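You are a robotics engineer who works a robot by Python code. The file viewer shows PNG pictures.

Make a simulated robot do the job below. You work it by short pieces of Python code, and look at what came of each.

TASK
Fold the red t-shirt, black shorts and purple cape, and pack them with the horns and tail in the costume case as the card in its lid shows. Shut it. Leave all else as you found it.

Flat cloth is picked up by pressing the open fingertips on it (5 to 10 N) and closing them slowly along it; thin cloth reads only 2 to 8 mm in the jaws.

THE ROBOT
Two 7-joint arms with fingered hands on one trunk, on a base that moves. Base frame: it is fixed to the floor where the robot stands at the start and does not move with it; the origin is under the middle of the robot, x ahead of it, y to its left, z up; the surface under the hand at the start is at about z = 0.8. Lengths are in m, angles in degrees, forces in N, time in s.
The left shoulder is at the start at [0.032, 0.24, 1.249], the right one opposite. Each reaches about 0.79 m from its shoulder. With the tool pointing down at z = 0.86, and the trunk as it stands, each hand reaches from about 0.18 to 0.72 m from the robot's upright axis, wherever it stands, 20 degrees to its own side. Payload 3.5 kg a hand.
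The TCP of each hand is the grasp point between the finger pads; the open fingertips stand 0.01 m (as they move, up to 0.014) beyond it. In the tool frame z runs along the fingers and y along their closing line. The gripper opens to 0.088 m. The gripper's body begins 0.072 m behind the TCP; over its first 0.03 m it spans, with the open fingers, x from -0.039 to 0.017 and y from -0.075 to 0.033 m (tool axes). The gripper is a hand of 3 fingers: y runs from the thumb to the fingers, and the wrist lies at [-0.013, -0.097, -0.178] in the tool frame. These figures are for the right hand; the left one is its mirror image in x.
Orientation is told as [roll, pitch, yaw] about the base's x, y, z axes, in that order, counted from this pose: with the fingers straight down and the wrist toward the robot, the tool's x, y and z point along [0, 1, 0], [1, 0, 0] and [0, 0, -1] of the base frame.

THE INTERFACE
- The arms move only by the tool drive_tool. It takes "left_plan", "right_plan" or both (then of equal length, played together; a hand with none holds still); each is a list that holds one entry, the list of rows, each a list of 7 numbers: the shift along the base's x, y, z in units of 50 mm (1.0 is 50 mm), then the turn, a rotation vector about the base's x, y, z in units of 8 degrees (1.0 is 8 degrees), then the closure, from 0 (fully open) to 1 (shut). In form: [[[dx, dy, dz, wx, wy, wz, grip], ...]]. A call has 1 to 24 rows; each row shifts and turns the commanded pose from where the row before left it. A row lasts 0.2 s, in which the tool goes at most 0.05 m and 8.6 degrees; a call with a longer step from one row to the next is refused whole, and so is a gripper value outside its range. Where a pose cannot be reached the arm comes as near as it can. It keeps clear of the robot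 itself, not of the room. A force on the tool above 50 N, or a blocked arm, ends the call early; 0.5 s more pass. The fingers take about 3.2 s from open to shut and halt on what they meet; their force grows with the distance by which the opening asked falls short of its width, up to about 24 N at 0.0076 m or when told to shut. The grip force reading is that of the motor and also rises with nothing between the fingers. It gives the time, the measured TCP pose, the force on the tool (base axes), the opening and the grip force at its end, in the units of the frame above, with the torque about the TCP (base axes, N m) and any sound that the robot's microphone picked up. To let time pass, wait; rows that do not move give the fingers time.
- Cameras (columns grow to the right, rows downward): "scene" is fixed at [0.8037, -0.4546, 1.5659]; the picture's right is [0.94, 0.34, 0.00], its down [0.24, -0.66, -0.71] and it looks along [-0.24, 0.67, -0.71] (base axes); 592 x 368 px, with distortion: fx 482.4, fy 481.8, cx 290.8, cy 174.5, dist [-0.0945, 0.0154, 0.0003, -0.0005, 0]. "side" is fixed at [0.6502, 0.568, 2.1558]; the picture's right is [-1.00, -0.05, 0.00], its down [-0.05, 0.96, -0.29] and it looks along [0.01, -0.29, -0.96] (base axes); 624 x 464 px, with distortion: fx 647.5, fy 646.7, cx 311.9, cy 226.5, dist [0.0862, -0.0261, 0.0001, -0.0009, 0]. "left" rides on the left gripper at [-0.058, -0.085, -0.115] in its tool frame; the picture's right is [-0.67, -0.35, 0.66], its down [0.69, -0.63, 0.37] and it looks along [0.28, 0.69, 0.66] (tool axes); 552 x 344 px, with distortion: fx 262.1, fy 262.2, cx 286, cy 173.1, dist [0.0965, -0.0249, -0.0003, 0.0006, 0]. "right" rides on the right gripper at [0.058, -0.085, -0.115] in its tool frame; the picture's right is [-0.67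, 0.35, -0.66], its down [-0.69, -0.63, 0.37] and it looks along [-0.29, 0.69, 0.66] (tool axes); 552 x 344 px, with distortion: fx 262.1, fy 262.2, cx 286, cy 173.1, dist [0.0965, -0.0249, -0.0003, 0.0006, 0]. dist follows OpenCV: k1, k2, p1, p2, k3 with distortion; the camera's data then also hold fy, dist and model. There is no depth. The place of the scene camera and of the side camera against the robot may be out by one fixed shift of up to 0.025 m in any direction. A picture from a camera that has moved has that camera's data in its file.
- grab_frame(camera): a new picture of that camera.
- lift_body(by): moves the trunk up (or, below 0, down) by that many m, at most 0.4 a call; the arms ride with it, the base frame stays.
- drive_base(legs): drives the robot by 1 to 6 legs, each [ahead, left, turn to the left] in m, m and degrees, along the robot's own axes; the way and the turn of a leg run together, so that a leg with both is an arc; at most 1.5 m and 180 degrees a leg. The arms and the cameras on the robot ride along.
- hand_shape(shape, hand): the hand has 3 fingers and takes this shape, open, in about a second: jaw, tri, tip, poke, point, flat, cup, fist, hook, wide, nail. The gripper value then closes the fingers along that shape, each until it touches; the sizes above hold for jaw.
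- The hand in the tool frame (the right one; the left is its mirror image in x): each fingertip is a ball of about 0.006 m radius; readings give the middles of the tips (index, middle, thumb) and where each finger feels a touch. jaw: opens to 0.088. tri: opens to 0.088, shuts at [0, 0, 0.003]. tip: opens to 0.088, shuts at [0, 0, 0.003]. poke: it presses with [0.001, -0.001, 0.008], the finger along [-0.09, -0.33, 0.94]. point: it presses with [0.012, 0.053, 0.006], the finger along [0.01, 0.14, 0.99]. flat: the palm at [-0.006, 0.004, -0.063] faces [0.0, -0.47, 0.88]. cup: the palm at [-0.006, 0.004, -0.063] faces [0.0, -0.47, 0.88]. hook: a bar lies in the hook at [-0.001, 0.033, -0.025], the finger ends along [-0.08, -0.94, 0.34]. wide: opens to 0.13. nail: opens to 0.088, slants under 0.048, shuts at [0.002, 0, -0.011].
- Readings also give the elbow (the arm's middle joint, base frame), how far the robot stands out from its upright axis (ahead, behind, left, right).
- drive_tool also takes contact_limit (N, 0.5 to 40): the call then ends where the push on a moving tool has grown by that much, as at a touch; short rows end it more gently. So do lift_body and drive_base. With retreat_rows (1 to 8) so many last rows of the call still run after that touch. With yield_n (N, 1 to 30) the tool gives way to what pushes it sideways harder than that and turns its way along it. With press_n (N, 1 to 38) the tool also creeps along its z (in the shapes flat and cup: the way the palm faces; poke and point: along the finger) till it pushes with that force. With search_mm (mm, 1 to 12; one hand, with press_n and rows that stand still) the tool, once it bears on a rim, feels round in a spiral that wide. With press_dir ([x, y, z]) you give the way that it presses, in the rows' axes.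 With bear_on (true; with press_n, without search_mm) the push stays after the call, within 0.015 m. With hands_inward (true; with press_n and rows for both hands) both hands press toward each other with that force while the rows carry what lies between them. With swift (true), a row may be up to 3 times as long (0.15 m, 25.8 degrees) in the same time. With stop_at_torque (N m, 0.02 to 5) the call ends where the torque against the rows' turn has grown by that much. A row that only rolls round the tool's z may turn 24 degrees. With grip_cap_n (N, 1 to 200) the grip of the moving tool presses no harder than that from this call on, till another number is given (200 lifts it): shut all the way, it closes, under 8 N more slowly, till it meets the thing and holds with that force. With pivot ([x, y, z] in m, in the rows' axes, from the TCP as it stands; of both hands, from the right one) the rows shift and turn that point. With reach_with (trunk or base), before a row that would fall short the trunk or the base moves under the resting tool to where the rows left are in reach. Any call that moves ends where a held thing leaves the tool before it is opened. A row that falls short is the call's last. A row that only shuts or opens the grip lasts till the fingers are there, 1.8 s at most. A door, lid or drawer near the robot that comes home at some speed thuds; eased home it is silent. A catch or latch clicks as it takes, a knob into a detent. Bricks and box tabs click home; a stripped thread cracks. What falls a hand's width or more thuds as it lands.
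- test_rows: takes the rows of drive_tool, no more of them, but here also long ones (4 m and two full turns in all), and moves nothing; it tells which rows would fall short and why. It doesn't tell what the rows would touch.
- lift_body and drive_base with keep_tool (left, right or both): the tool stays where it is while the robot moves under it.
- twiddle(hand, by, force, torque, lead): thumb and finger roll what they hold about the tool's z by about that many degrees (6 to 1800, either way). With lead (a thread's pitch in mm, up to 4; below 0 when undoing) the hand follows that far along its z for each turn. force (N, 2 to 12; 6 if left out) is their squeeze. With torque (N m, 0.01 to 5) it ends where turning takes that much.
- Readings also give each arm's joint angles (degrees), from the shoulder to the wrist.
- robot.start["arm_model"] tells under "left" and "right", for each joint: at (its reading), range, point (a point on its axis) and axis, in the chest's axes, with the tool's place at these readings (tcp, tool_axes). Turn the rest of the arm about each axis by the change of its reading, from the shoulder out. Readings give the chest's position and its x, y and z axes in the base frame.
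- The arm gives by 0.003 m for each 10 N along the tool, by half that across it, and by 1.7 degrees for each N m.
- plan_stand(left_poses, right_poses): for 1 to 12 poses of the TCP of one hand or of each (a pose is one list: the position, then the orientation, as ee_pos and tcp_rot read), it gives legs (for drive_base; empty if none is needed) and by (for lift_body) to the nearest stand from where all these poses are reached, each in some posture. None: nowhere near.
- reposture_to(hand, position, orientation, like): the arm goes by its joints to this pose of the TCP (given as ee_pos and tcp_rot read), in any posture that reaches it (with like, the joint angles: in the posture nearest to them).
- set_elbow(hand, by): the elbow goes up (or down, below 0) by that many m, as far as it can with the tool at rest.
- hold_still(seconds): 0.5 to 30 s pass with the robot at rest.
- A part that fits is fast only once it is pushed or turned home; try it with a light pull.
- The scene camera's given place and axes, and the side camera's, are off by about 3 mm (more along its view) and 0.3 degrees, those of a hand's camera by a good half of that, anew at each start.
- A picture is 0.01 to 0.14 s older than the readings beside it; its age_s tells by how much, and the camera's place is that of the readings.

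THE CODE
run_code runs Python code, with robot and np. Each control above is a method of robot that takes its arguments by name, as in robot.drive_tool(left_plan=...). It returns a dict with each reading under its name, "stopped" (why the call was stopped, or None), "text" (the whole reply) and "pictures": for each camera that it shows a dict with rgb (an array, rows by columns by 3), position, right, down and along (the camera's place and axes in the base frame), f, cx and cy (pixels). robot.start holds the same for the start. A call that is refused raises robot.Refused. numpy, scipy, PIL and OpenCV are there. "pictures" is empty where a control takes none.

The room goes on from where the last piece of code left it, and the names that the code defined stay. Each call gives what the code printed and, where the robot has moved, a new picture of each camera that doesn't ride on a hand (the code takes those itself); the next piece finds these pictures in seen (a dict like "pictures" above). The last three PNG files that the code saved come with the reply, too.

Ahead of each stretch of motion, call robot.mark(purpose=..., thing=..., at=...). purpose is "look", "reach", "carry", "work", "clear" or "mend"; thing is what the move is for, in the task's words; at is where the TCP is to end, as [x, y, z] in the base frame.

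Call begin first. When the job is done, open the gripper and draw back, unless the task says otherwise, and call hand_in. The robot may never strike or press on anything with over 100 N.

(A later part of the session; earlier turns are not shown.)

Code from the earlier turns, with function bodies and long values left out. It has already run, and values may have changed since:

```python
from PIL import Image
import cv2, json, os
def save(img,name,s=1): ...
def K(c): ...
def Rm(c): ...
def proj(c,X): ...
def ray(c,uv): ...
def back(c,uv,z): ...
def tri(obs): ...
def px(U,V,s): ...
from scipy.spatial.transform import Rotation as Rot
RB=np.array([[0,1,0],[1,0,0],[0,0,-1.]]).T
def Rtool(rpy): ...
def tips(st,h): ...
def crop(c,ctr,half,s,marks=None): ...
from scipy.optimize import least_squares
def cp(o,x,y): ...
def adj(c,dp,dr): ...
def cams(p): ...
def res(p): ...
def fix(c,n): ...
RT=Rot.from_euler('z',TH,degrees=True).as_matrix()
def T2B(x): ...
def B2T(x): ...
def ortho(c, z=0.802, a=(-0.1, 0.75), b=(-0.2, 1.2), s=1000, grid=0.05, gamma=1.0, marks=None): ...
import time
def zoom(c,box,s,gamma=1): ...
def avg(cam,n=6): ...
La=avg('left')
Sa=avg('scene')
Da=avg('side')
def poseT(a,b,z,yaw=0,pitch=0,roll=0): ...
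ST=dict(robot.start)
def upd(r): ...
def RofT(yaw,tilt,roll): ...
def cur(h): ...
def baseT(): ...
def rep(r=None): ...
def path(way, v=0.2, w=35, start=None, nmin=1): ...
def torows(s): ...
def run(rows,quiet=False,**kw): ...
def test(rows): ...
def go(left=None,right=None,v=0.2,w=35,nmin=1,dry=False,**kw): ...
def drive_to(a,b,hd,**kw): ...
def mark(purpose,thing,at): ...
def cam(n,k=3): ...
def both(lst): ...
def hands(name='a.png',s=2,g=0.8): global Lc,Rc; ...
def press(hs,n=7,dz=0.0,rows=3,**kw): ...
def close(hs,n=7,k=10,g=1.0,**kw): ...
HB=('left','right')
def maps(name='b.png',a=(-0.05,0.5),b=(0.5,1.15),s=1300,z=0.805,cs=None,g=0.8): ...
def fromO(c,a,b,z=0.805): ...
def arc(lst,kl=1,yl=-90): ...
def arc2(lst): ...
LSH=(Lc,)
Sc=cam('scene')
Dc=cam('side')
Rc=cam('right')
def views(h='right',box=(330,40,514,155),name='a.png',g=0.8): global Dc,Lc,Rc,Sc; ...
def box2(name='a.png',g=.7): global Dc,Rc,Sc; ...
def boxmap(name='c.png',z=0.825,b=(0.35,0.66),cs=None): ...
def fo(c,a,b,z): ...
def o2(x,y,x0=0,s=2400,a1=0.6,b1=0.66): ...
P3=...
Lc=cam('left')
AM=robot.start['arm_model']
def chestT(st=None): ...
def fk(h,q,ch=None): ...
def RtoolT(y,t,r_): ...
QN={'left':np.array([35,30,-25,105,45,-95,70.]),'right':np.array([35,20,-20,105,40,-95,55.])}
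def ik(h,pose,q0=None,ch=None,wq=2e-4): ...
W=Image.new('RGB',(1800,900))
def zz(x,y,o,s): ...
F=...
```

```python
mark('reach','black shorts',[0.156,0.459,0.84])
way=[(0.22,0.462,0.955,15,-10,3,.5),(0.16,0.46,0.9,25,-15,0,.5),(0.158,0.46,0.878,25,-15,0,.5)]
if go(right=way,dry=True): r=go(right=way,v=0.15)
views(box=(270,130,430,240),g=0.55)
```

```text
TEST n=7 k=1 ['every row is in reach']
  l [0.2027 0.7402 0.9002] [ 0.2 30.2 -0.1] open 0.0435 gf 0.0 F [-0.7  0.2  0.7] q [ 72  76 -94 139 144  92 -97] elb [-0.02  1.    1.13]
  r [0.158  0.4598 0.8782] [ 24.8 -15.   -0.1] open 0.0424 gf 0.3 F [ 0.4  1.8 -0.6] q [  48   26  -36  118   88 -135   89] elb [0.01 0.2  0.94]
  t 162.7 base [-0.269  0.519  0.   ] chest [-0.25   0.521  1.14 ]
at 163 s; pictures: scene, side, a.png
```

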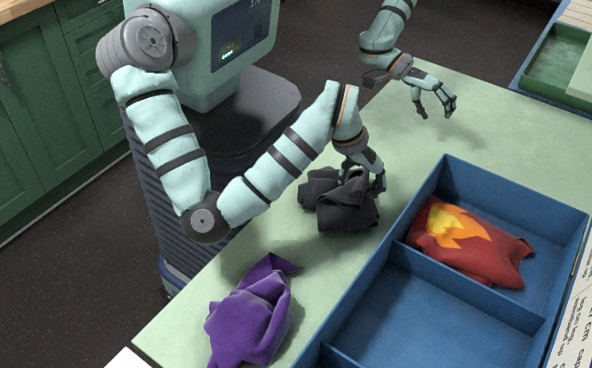

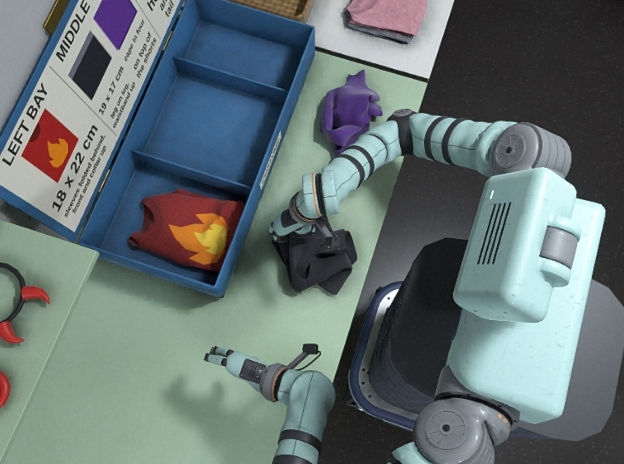

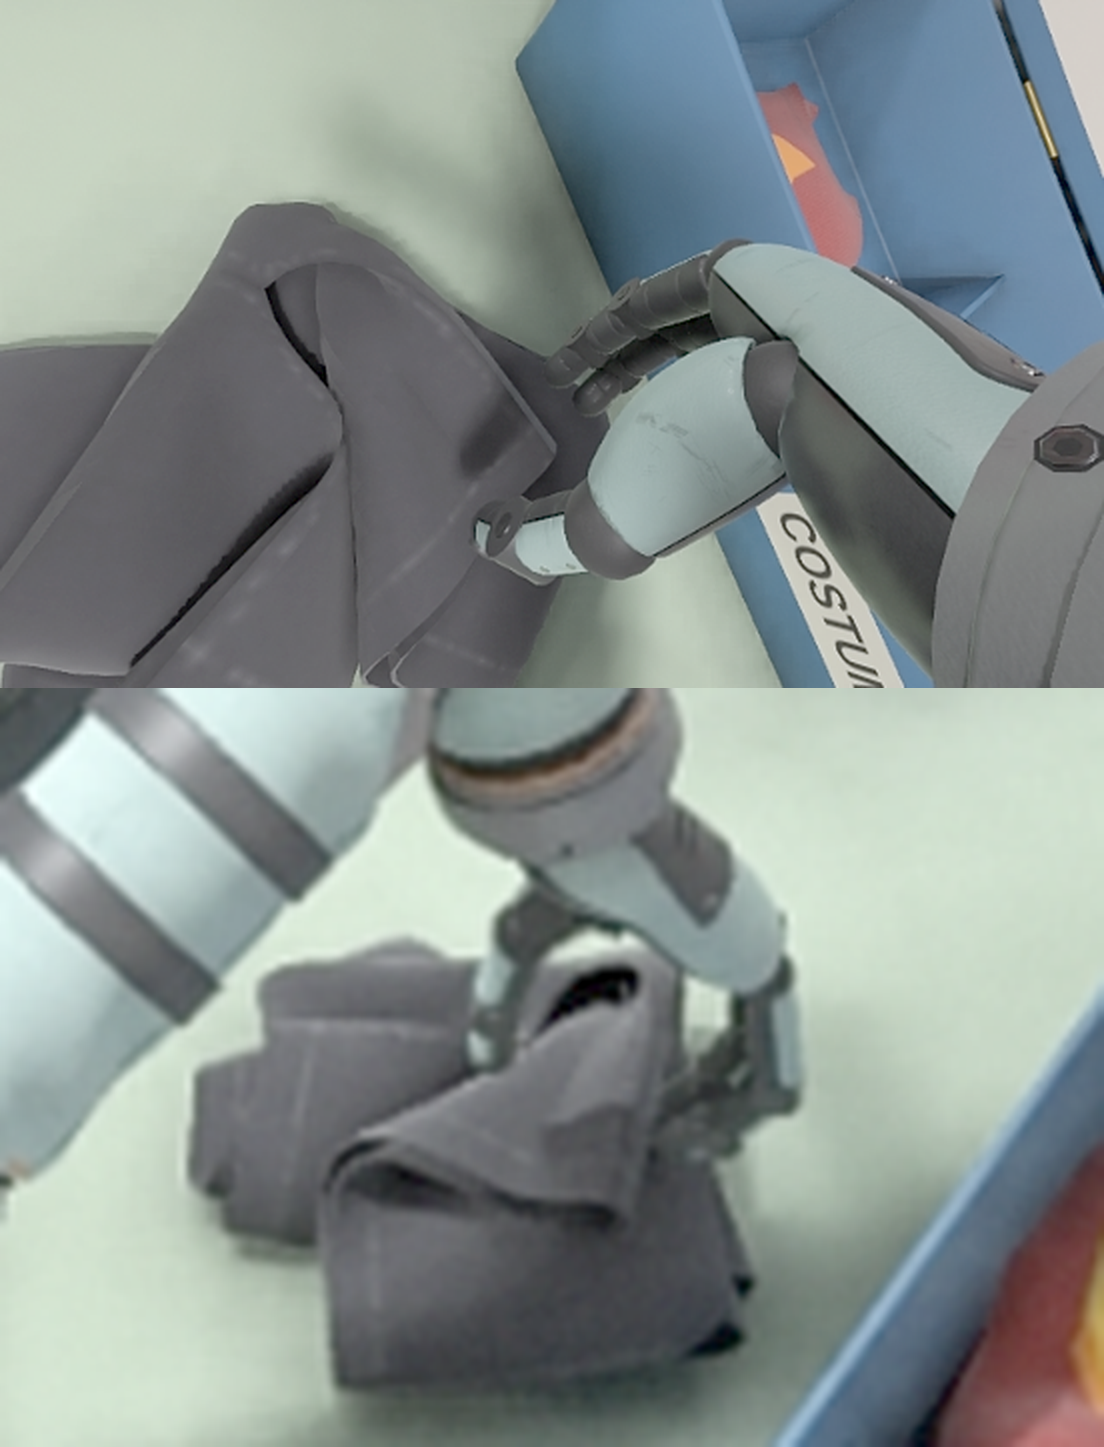

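```python
r=go(right=[(0.16,0.46,0.84,25,-17,0,.5)],v=0.06,quiet=True)
r=close(['right'],0,7)
views(box=(270,130,430,240),g=0.55)
```

```text
l [0.2028 0.7403 0.9001] [ 0.2 30.2 -0.1] open 0.0435 gf 0.1 F [-0.6  0.2  1. ] q [ 72  76 -94 139 144  92 -97] elb [-0.02  1.    1.13]
  r [0.1602 0.4604 0.84  ] [ 25.2 -17.    0.1] open 0.0078 gf 23.7 F [ 0.5  1.5 -0.7] q [  43   23  -37  113   80 -130   81] elb [-0.01  0.21  0.92]
  t 166.4 base [-0.269  0.519  0.   ] chest [-0.25   0.521  1.14 ]
at 167 s; pictures: scene, side, a.png
```

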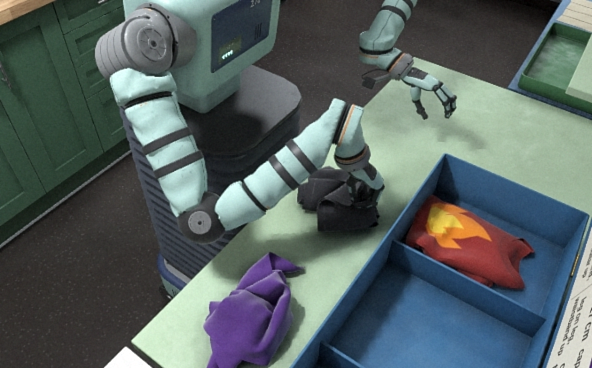

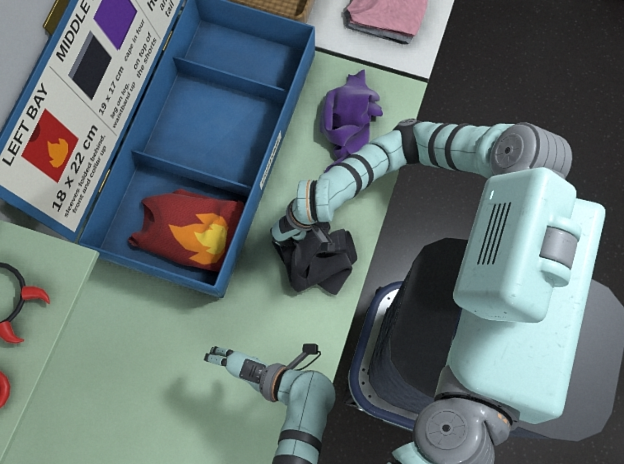

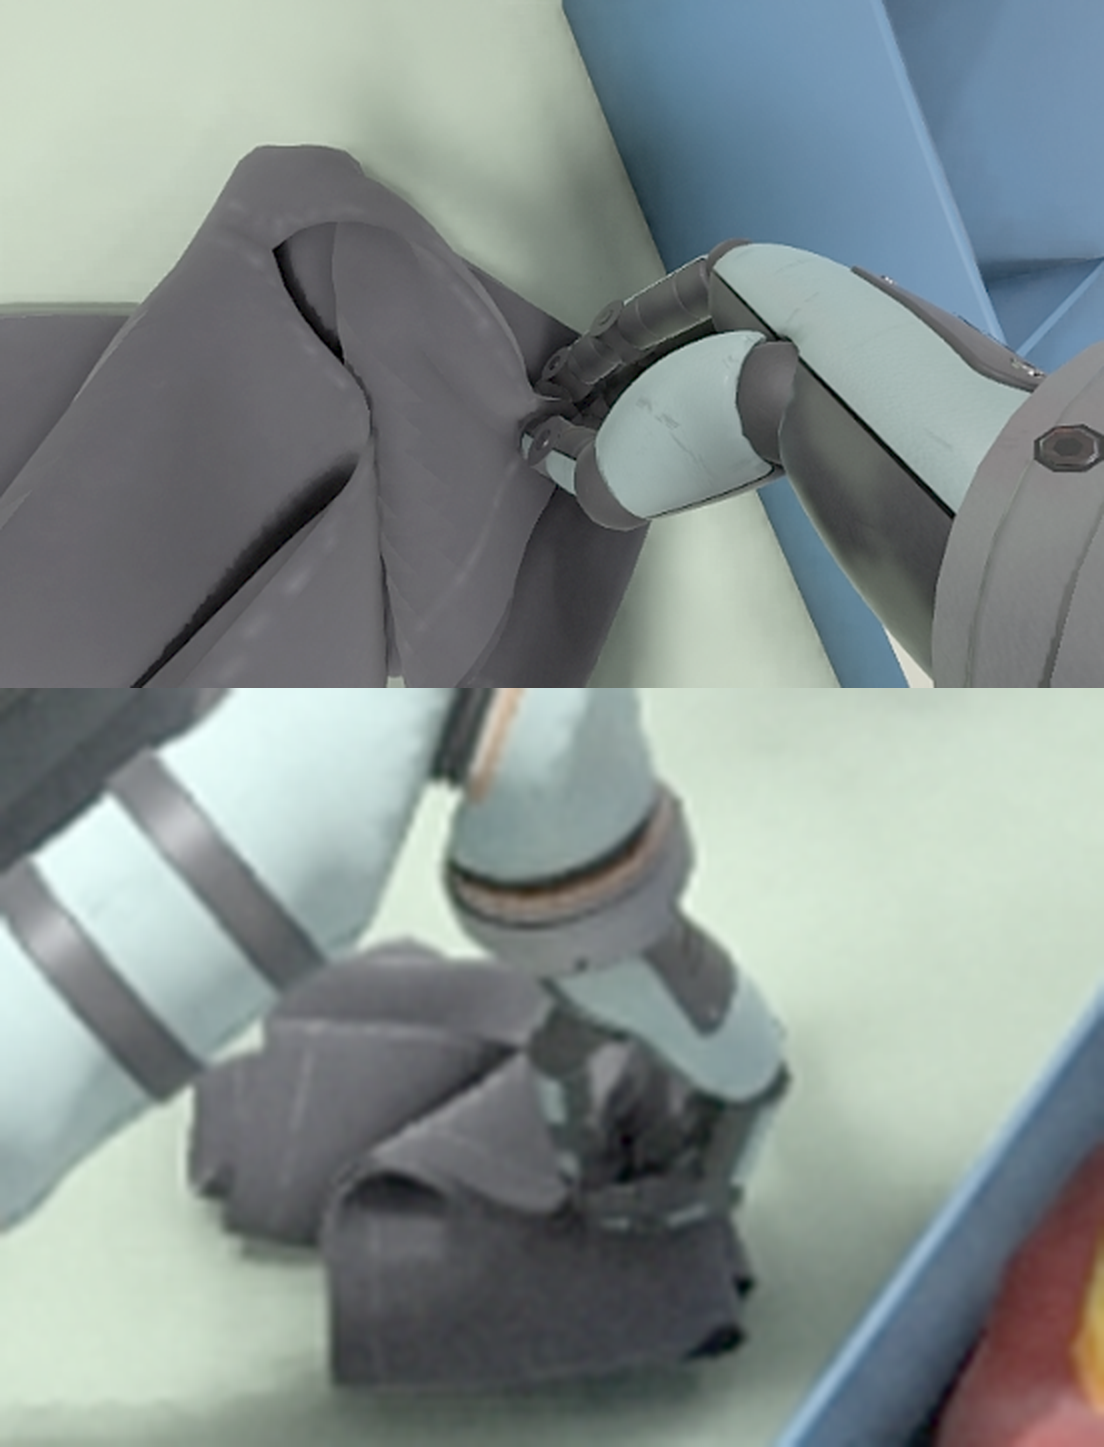

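```python
mark('work','black shorts',[0.15,0.5,1.25])
r=upd(robot.lift_body(by=0.2));rep(r)
way=[(0.155,0.48,1.15,35,10,0,1),(0.15,0.5,1.25,45,35,0,1)]
if not r['stopped'] and go(right=way,dry=True): r=go(right=way,v=0.15)
views(box=(220,0,450,240),g=0.55)
```

```text
l [0.2029 0.7399 1.0989] [ 0.3 30.  -0.2] open 0.0435 gf 0.1 F [-0.6 -0.3  1.1] q [  54   69  -80  129  150   82 -102] elb [-0.07  1.    1.3 ]
  r [0.1604 0.4606 1.0385] [ 25.2 -16.9   0.2] open 0.0019 gf 23.7 F [-0.4  0.7 -1.5] q [  53   34  -57  103   80 -100   76] elb [0.   0.17 1.21]
  t 169.5 base [-0.269  0.519  0.   ] chest [-0.294  0.521  1.345]
TEST n=9 k=1 ['every row is in reach']
  l [0.203  0.7398 1.1   ] [ 0.3 30.1 -0.2] open 0.0435 gf 0.0 F [-0.2  1.1  0.1] q [  54   69  -80  129  151   82 -102] elb [-0.07  1.    1.3 ]
  r [0.1496 0.4992 1.2516] [45.2 34.8 -0.3] open 0.0008 gf 24.2 F [-0.6  2.8 -1. ] q [ 46  45 -37 134  53 -69  59] elb [-0.03  0.11  1.22]
  t 172.0 base [-0.269  0.519  0.   ] chest [-0.294  0.52   1.344]
at 174 s; pictures: scene, side, a.png
```

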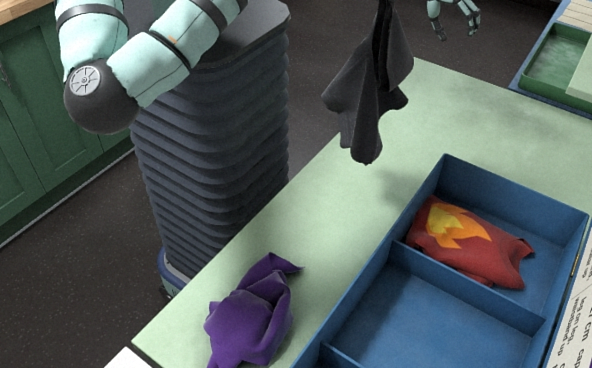

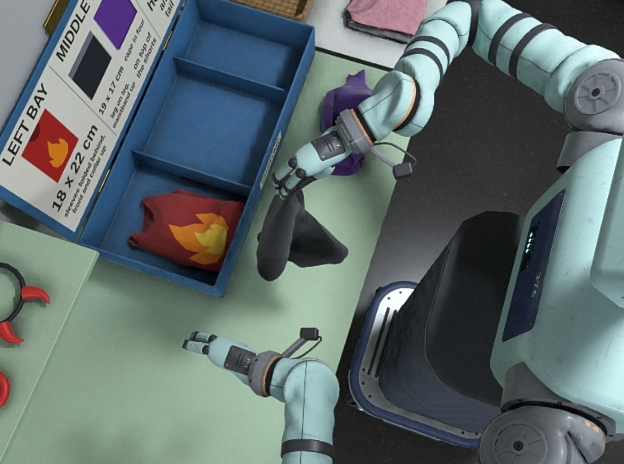

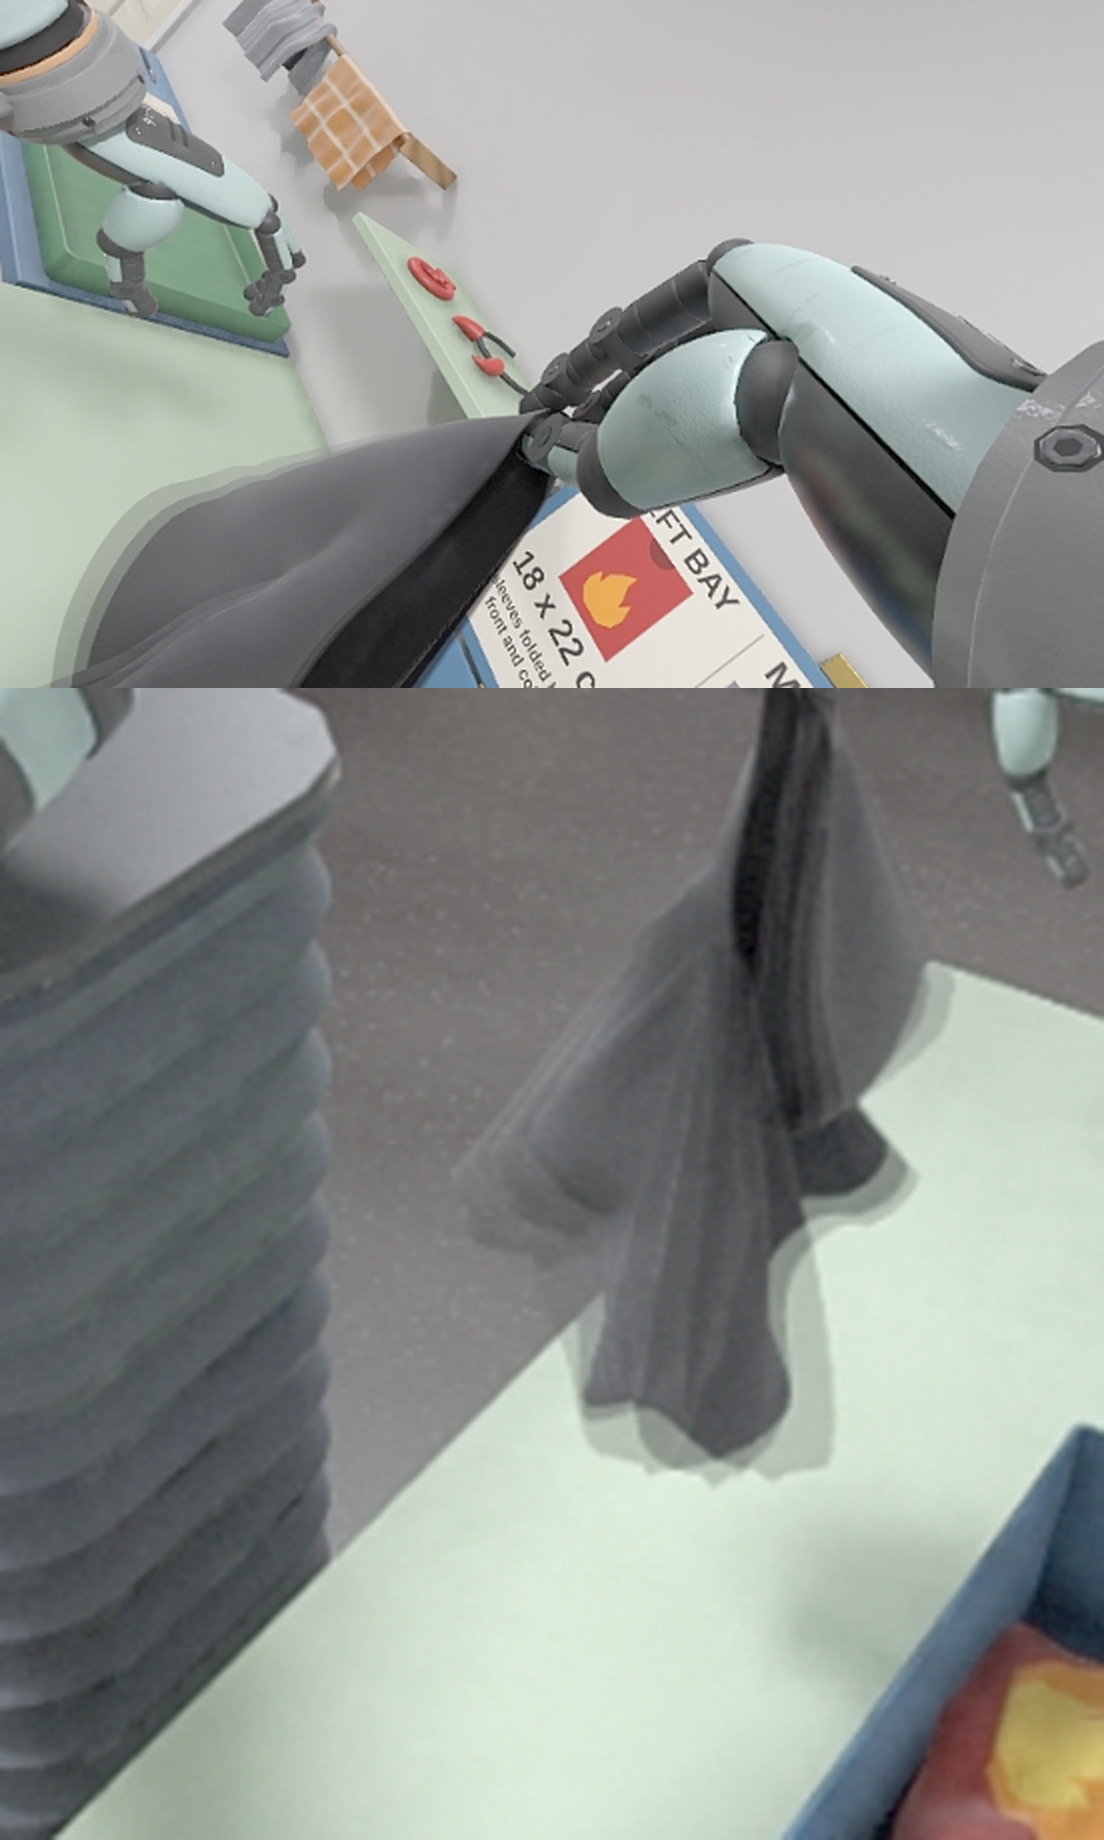

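```python
def jpath(h,q1):
    q0=np.array(ST[h+'_joint angles'])
    for s in np.linspace(0,1,9):
        p_,R,pt=fk(h,q0+(q1-q0)*s);print(np.round(p_,2),'elb',np.round(pt[3],2),'wr',np.round(pt[5],2))
for pose in ((0.13,0.68,0.95,-75,40,0),(0.13,0.70,0.97,-60,40,0)):
    s=ik('left',np.array(pose));print(pose,s);jpath('left',s[0])
```

```text
(0.13, 0.68, 0.95, -75, 40, 0) (array([   9.,    4.,   18.,   81.,  114., -111.,  -54.]), np.float64(0.0), np.float64(0.0), array([-0.18,  0.79,  1.05]))
[0.2  0.74 1.1 ] elb [-0.07  1.    1.3 ] wr [0.03 0.75 1.21]
[0.23 0.64 1.15] elb [-0.06  0.98  1.26] wr [0.06 0.73 1.21]
[0.24 0.58 1.21] elb [-0.06  0.96  1.22] wr [0.09 0.71 1.22]
[0.24 0.55 1.24] elb [-0.06  0.94  1.19] wr [0.11 0.71 1.23]
[0.23 0.55 1.24] elb [-0.08  0.91  1.15] wr [0.14 0.73 1.22]
[0.23 0.58 1.21] elb [-0.1   0.88  1.12] wr [0.15 0.76 1.2 ]
[0.23 0.61 1.15] elb [-0.12  0.85  1.09] wr [0.15 0.8  1.16]
[0.2  0.65 1.05] elb [-0.15  0.82  1.07] wr [0.14 0.84 1.1 ]
[0.13 0.68 0.95] elb [-0.18  0.79  1.05] wr [0.09 0.87 1.03]
(0.13, 0.7, 0.97, -60, 40, 0) (array([  1.,   2.,  18.,  94., 106., -95., -53.]), np.float64(0.0), np.float64(0.0), array([-0.23,  0.78,  1.05]))
[0.2  0.74 1.1 ] elb [-0.07  1.    1.3 ] wr [0.03 0.75 1.21]
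[0.22 0.64 1.15] elb [-0.06  0.98  1.26] wr [0.05 0.72 1.21]
[0.22 0.58 1.2 ] elb [-0.06  0.96  1.22] wr [0.07 0.71 1.22]
[0.22 0.55 1.24] elb [-0.07  0.94  1.17] wr [0.09 0.7  1.22]
[0.21 0.55 1.25] elb [-0.09  0.91  1.14] wr [0.11 0.72 1.22]
[0.21 0.57 1.23] elb [-0.12  0.88  1.1 ] wr [0.12 0.75 1.2 ]
[0.21 0.61 1.17] elb [-0.15  0.85  1.07] wr [0.12 0.79 1.16]
[0.19 0.66 1.08] elb [-0.19  0.82  1.06] wr [0.09 0.83 1.11]
[0.13 0.7  0.97] elb [-0.23  0.78  1.05] wr [0.05 0.87 1.04]
at 174 s; pictures: none, as the robot has not moved
```

```python
for pose in ((0.15,0.85,0.97,-45,25,0),(0.15,0.85,0.95,-20,10,0)):
    s=ik('left',np.array(pose));print(pose,s);jpath('left',s[0])
```

```text
(0.15, 0.85, 0.97, -45, 25, 0) (array([  2.,  18.,  24.,  92.,  99., -90., -42.]), np.float64(0.0), np.float64(0.0), array([-0.22,  0.86,  1.06]))
[0.2  0.74 1.1 ] elb [-0.07  1.    1.3 ] wr [0.03 0.75 1.21]
[0.23 0.66 1.16] elb [-0.07  0.99  1.27] wr [0.05 0.73 1.22]
[0.24 0.61 1.22] elb [-0.07  0.98  1.23] wr [0.08 0.73 1.23]
[0.24 0.6  1.25] elb [-0.08  0.96  1.2 ] wr [0.1  0.74 1.23]
[0.25 0.61 1.26] elb [-0.1   0.94  1.16] wr [0.12 0.77 1.23]
[0.25 0.65 1.23] elb [-0.12  0.93  1.13] wr [0.13 0.81 1.22]
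[0.25 0.71 1.17] elb [-0.15  0.91  1.1 ] wr [0.12 0.87 1.19]
[0.22 0.78 1.07] elb [-0.18  0.89  1.08] wr [0.09 0.92 1.15]
[0.15 0.86 0.97] elb [-0.22  0.86  1.06] wr [0.04 0.98 1.09]
(0.15, 0.85, 0.95, -20, 10, 0) (array([  4.,  62., -29., 105.,  51., -35.,  27.]), np.float64(0.0), np.float64(0.0), array([-0.22,  1.02,  1.19]))
[0.2  0.74 1.1 ] elb [-0.07  1.    1.3 ] wr [0.03 0.75 1.21]
[0.22 0.71 1.14] elb [-0.08  1.01  1.28] wr [0.04 0.76 1.2 ]
[0.22 0.68 1.16] elb [-0.1   1.01  1.27] wr [0.04 0.77 1.19]
[0.21 0.66 1.16] elb [-0.11  1.01  1.25] wr [0.05 0.79 1.17]
[0.2  0.66 1.14] elb [-0.13  1.01  1.24] wr [0.05 0.8  1.16]
[0.18 0.67 1.11] elb [-0.15  1.02  1.22] wr [0.06 0.83 1.15]
[0.17 0.71 1.05] elb [-0.17  1.02  1.21] wr [0.05 0.85 1.14]
[0.17 0.77 1.  ] elb [-0.19  1.02  1.2 ] wr [0.05 0.88 1.12]
[0.15 0.85 0.95] elb [-0.22  1.02  1.19] wr [0.04 0.91 1.11]
at 174 s; pictures: none, as the robot has not moved
```

```python
def repost(h,pose,like=None):
    P_=poseT(pose[0],pose[1],pose[2],pose[3],-pose[4],pose[5])
    kw={} if like is None else {'like':[float(x) for x in like]}
    r=upd(robot.reposture_to(hand=h,position=[float(x) for x in P_[:3]],orientation=[float(x) for x in P_[3:]],**kw));rep(r);return r
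mark('reach','black shorts',[0.14,0.52,0.9])
pose=(0.15,0.83,0.96,-55,30,0)
r=repost('left',pose,ik('left',np.array(pose))[0])
way=[(0.145,0.68,0.93,-80,40,0,.4)]
if go(left=way,dry=True): r=go(left=way,v=0.2)
def one(n): return cam(n,1)
def look3(h='left',sb=(280,0,450,200),db=(220,160,380,320),g=0.5,k=1):
    global Sc,Dc,Lc,Rc
    Sc=cam('scene',k);Dc=cam('side',k);Lc=cam('left',k);Rc=cam('right',k)
    W=Image.new('RGB',(1104,1376));W.paste(zoom(Lc,(0,0,552,344),2,g),(0,0));W.paste(zoom(Rc,(0,0,552,344),2,g),(0,688));W.save('b.png')
    W=Image.new('RGB',(1800,1000));W.paste(zoom(Sc,sb,5,g),(0,0));W.paste(zoom(Dc,db,5,g),(900,0));W.save('a.png')
look3()
```

```text
l [0.15   0.8307 0.9594] [-54.7  30.2  -0.3] open 0.0435 gf 0.0 F [-1.2 -1.   0.1] q [ 25  72 -62  86  -8  38  45] elb [-0.16  1.03  1.25]
  r [0.1498 0.4998 1.2514] [45.1 34.7 -0.2] open 0.0008 gf 24.1 F [-1.1  2.6 -0.8] q [ 46  45 -37 134  53 -69  59] elb [-0.03  0.11  1.22]
  t 177.4 base [-0.269  0.519  0.   ] chest [-0.294  0.521  1.343]
TEST n=5 k=1 ['every row is in reach']
  l [0.1448 0.679  0.9307] [-80.4  39.7   0.4] open 0.0521 gf 0.1 F [ 1.3 -0.1  0.2] q [ 36  50 -72  71 -23  58  37] elb [-0.08  0.96  1.19]
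  r [0.1494 0.4995 1.2515] [45.1 34.8 -0.2] open 0.0008 gf 24.0 F [-1.   2.1 -0.4] q [ 46  45 -37 134  53 -69  59] elb [-0.03  0.11  1.22]
  t 179.1 base [-0.269  0.519  0.   ] chest [-0.294  0.521  1.343]
at 180 s; pictures: scene, side, b.png, a.png
```

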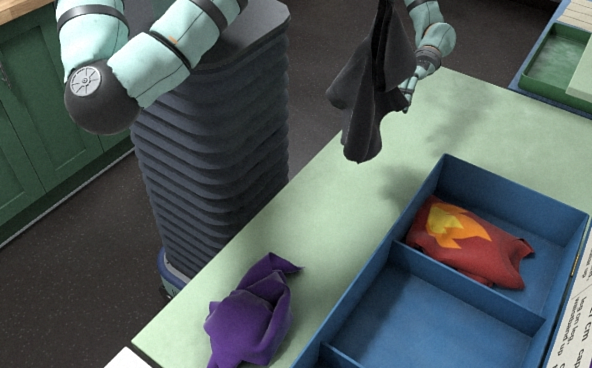

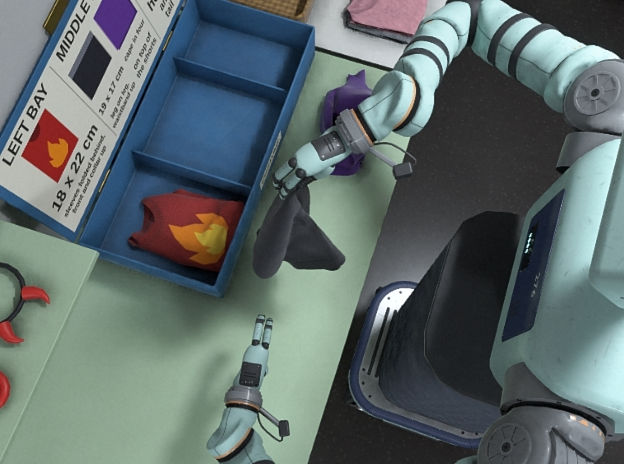

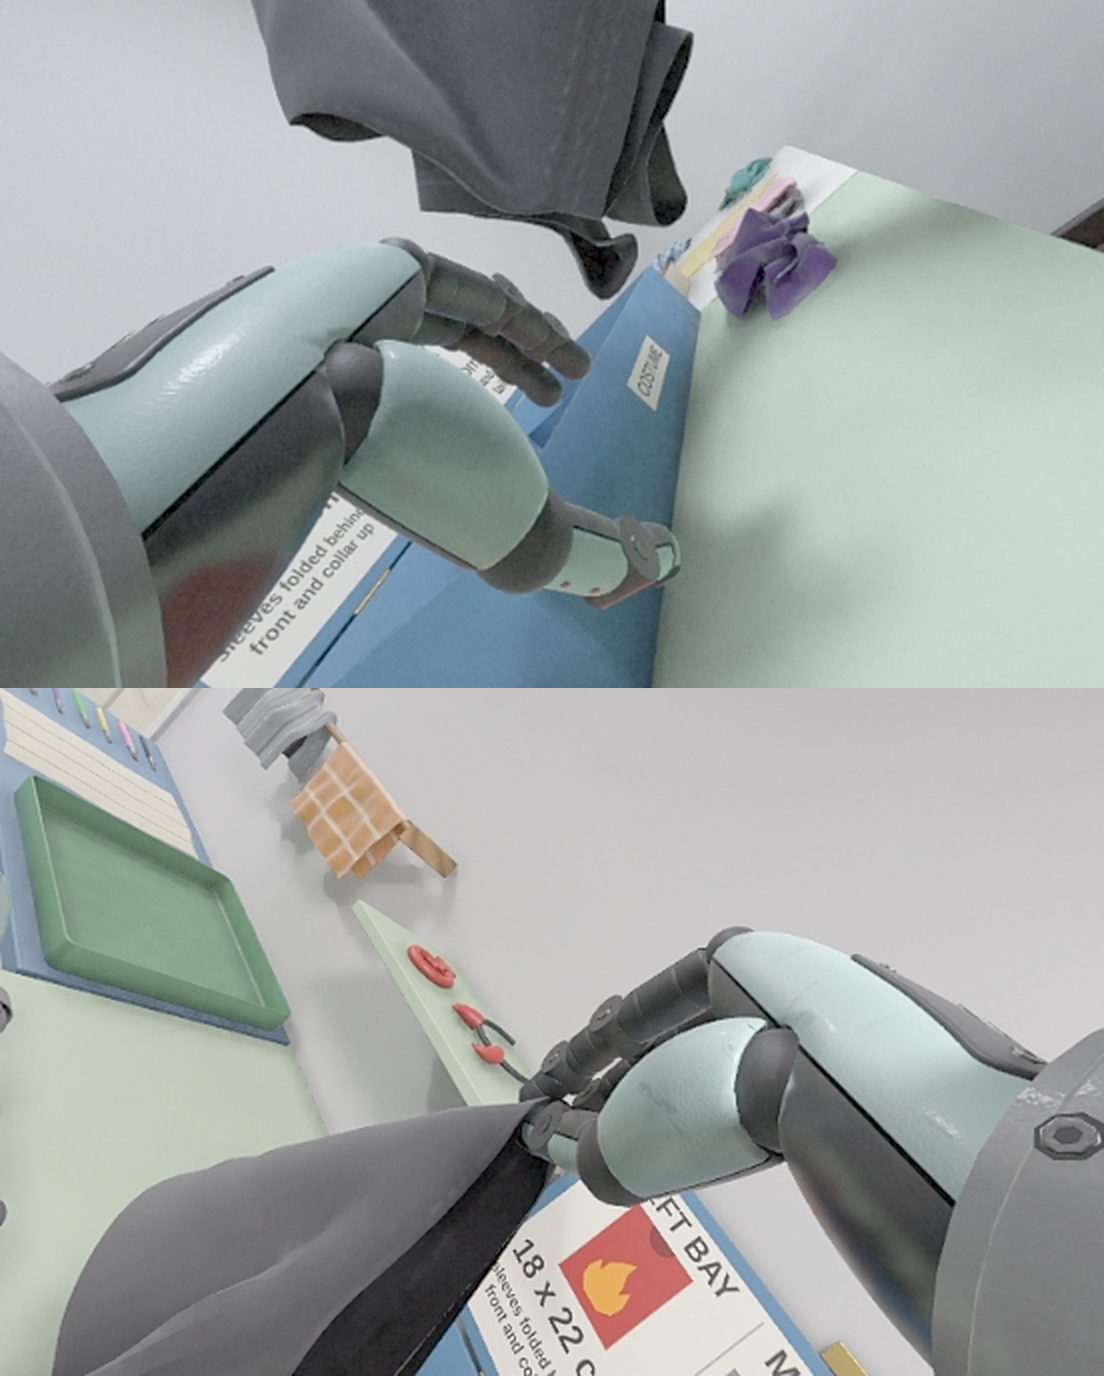

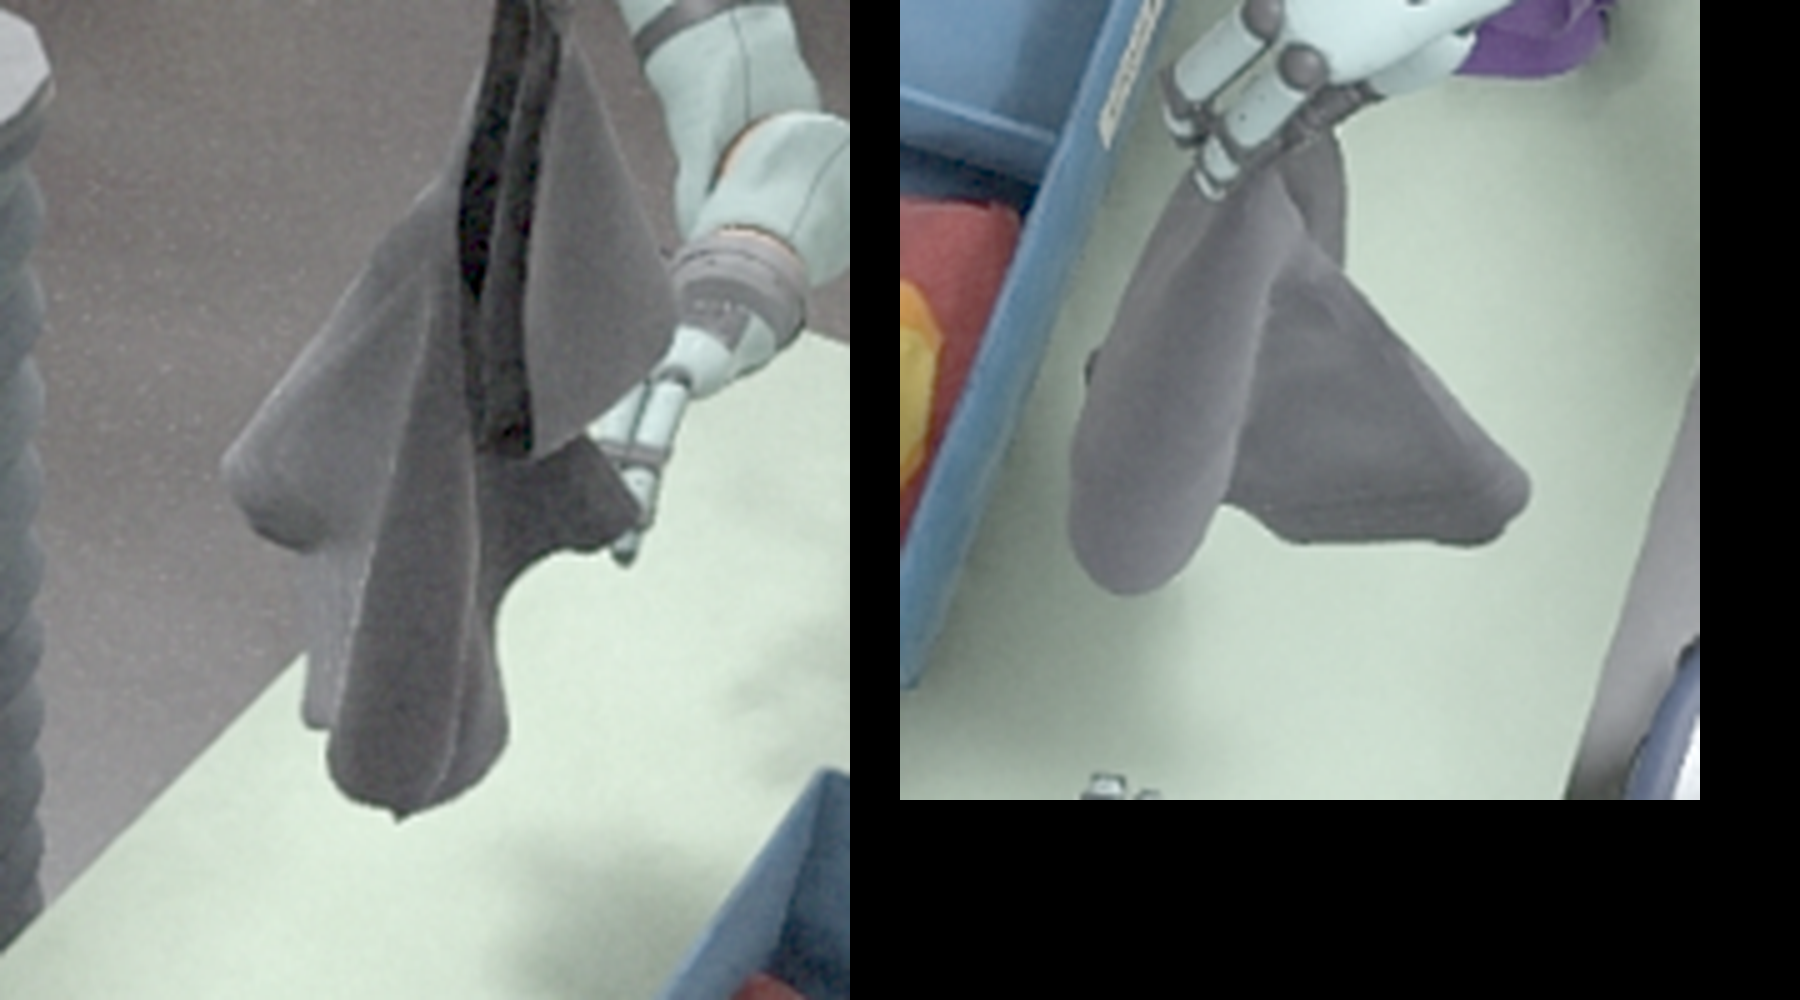

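```python
def virt(c,target,f=900,size=(900,900),g=0.5):
    pos=np.array(c['position']);al=T2B(target)-pos;al/=np.linalg.norm(al)
    up=np.array([0,0,1.]) if abs(al[2])<0.93 else RT@np.array([1.,0,0])
    rt=np.cross(al,up);rt/=np.linalg.norm(rt);dn=np.cross(al,rt)
    V=dict(position=pos,right=rt,down=dn,along=al,f=f,fy=f,cx=size[0]/2,cy=size[1]/2,dist=np.zeros(5))
    u,v=np.meshgrid(np.arange(size[0]),np.arange(size[1]))
    X=pos+al+((u.ravel()-V['cx'])/f)[:,None]*rt+((v.ravel()-V['cy'])/f)[:,None]*dn
    uv=proj(c,X).reshape(size[1],size[0],2).astype(np.float32)
    V['rgb']=cv2.remap((255*(c['rgb']/255.)**g).astype(np.uint8),uv[...,0],uv[...,1],cv2.INTER_CUBIC)
    return V
def vshow(cs,target,span=0.3,name='a.png',g=0.5,n=850):
    global VV
    VV=[virt(c,target,n*np.linalg.norm(T2B(target)-c['position'])/span,(n,n),g) for c in cs]
    nc=min(2,len(cs));W=Image.new('RGB',(n*nc,n*((len(cs)+1)//2)))
    for i,V in enumerate(VV): W.paste(Image.fromarray(V['rgb']),((i%2)*n,(i//2)*n))
    W.save(name)
def vt(*uvs):
    n=VV[0]['rgb'].shape[0]
    o=[(VV[int(u//n)+2*int(v//n)],(u%n,v%n)) for u,v in uvs]
    X,e=tri(o);print(B2T(X),[list(x) for x in e]);return B2T(X)
def grab(k=1):
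    global Sc,Dc,Lc,Rc
    Sc=cam('scene',k);Dc=cam('side',k);Lc=cam('left',k);Rc=cam('right',k)
time.sleep(2);grab(1)
vshow([Lc,Sc,Dc],(0.14,0.5,0.97),0.34)
```

```text
at 180 s; pictures: a.png
```

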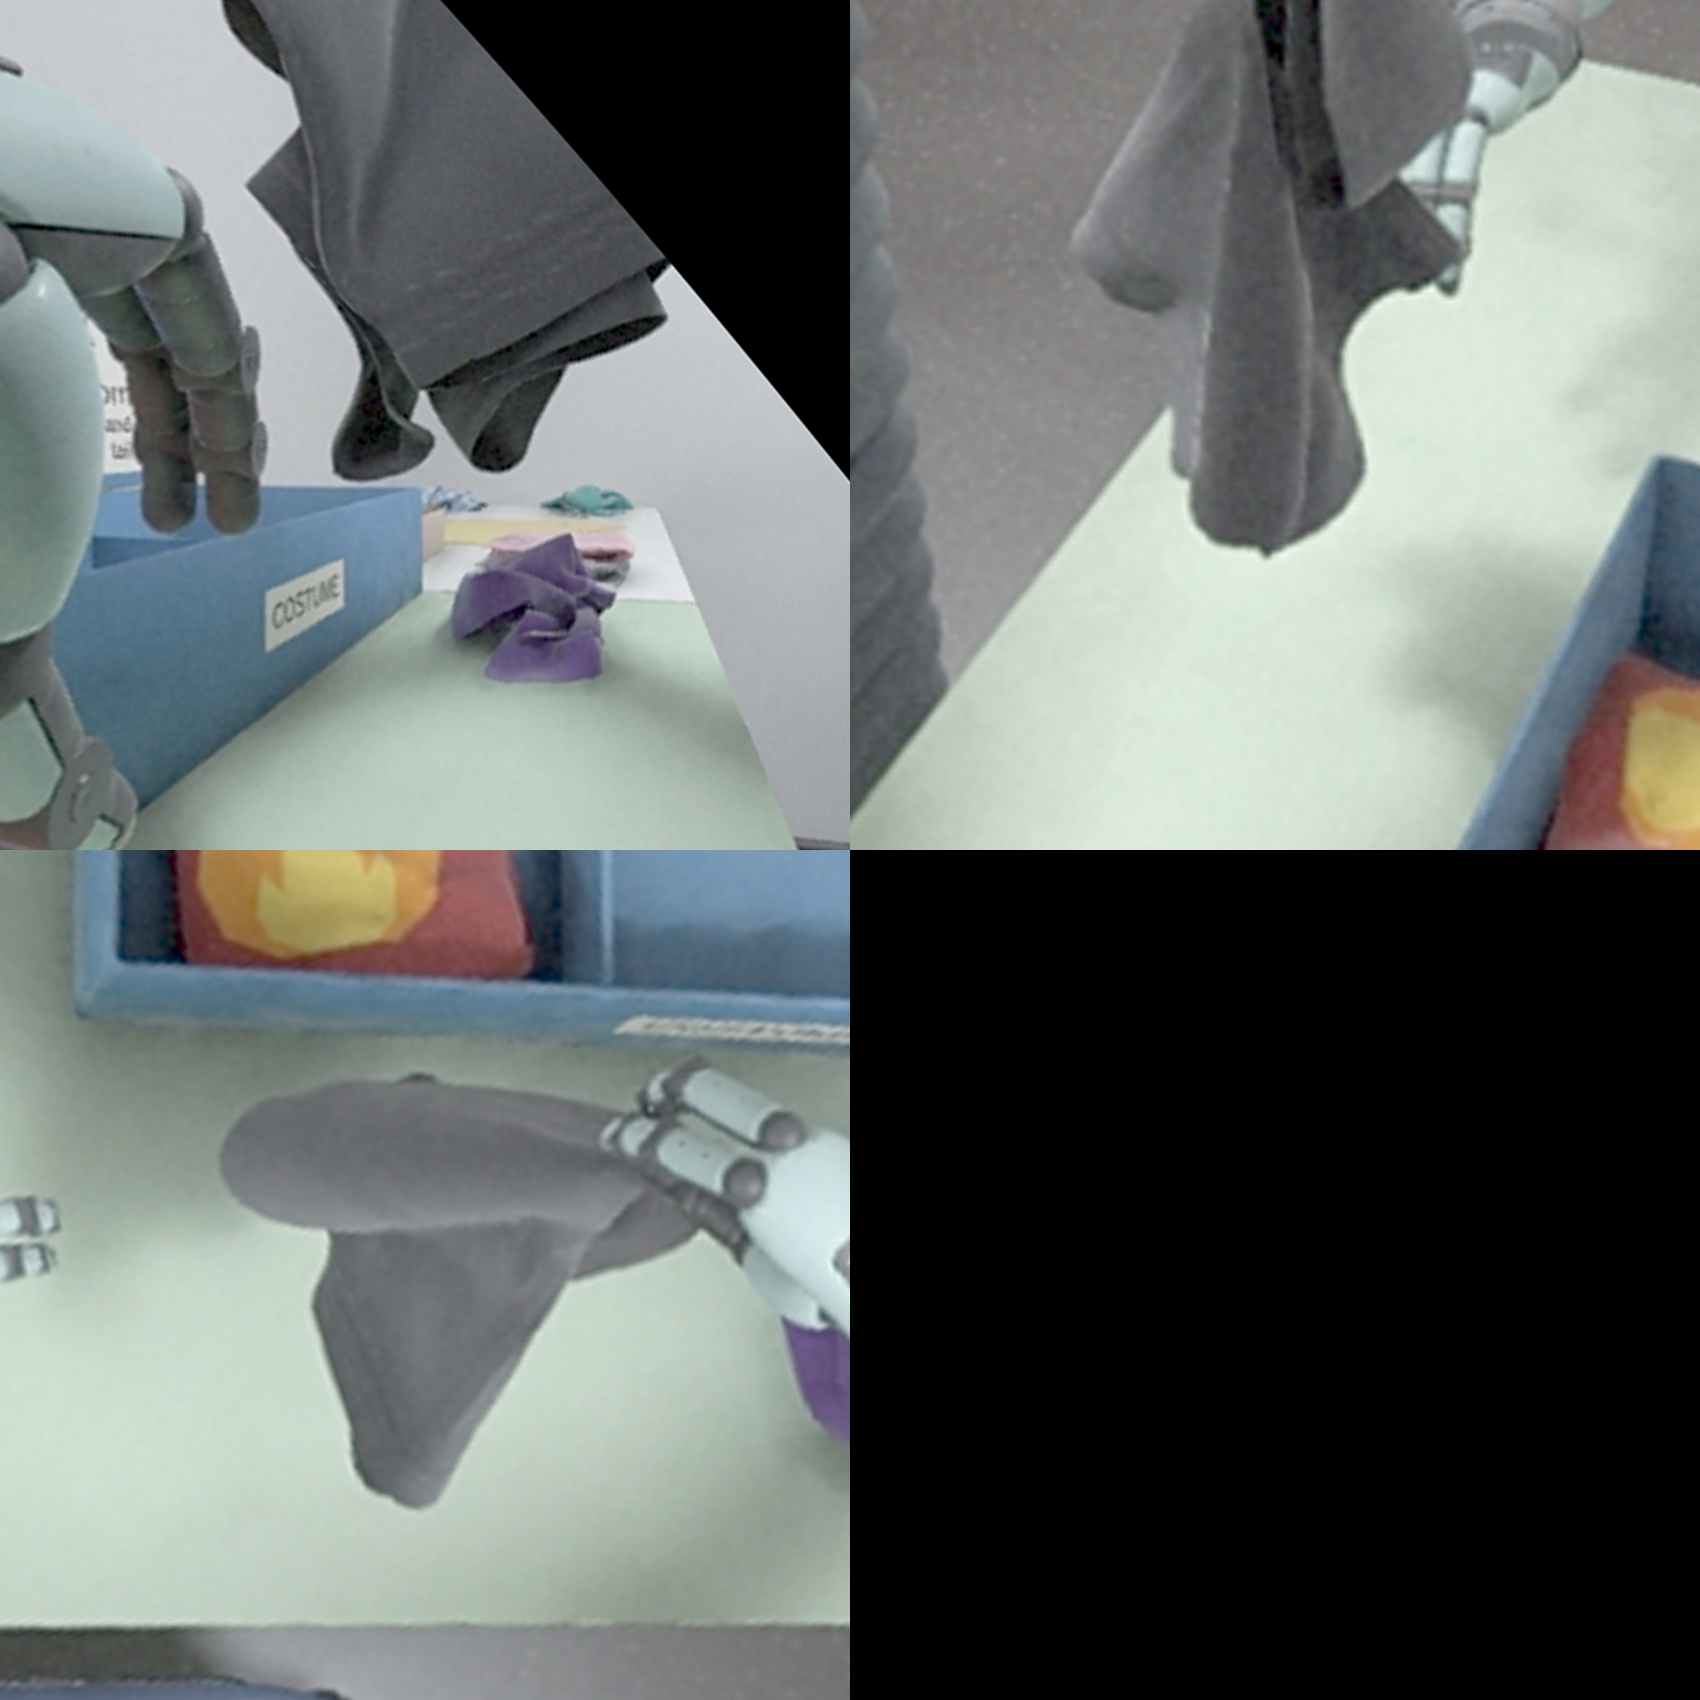

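```python
grab(3)
vshow([Lc,Sc,Dc],(0.14,0.5,0.99),0.30,n=700)
print(cur('left'),cur('right'))
```

```text
[  0.1448   0.679    0.9307 -80.4     39.7      0.4      0.4   ] [ 0.1494  0.4995  1.2515 45.1    34.8    -0.2     1.    ]
at 180 s; pictures: a.png
```

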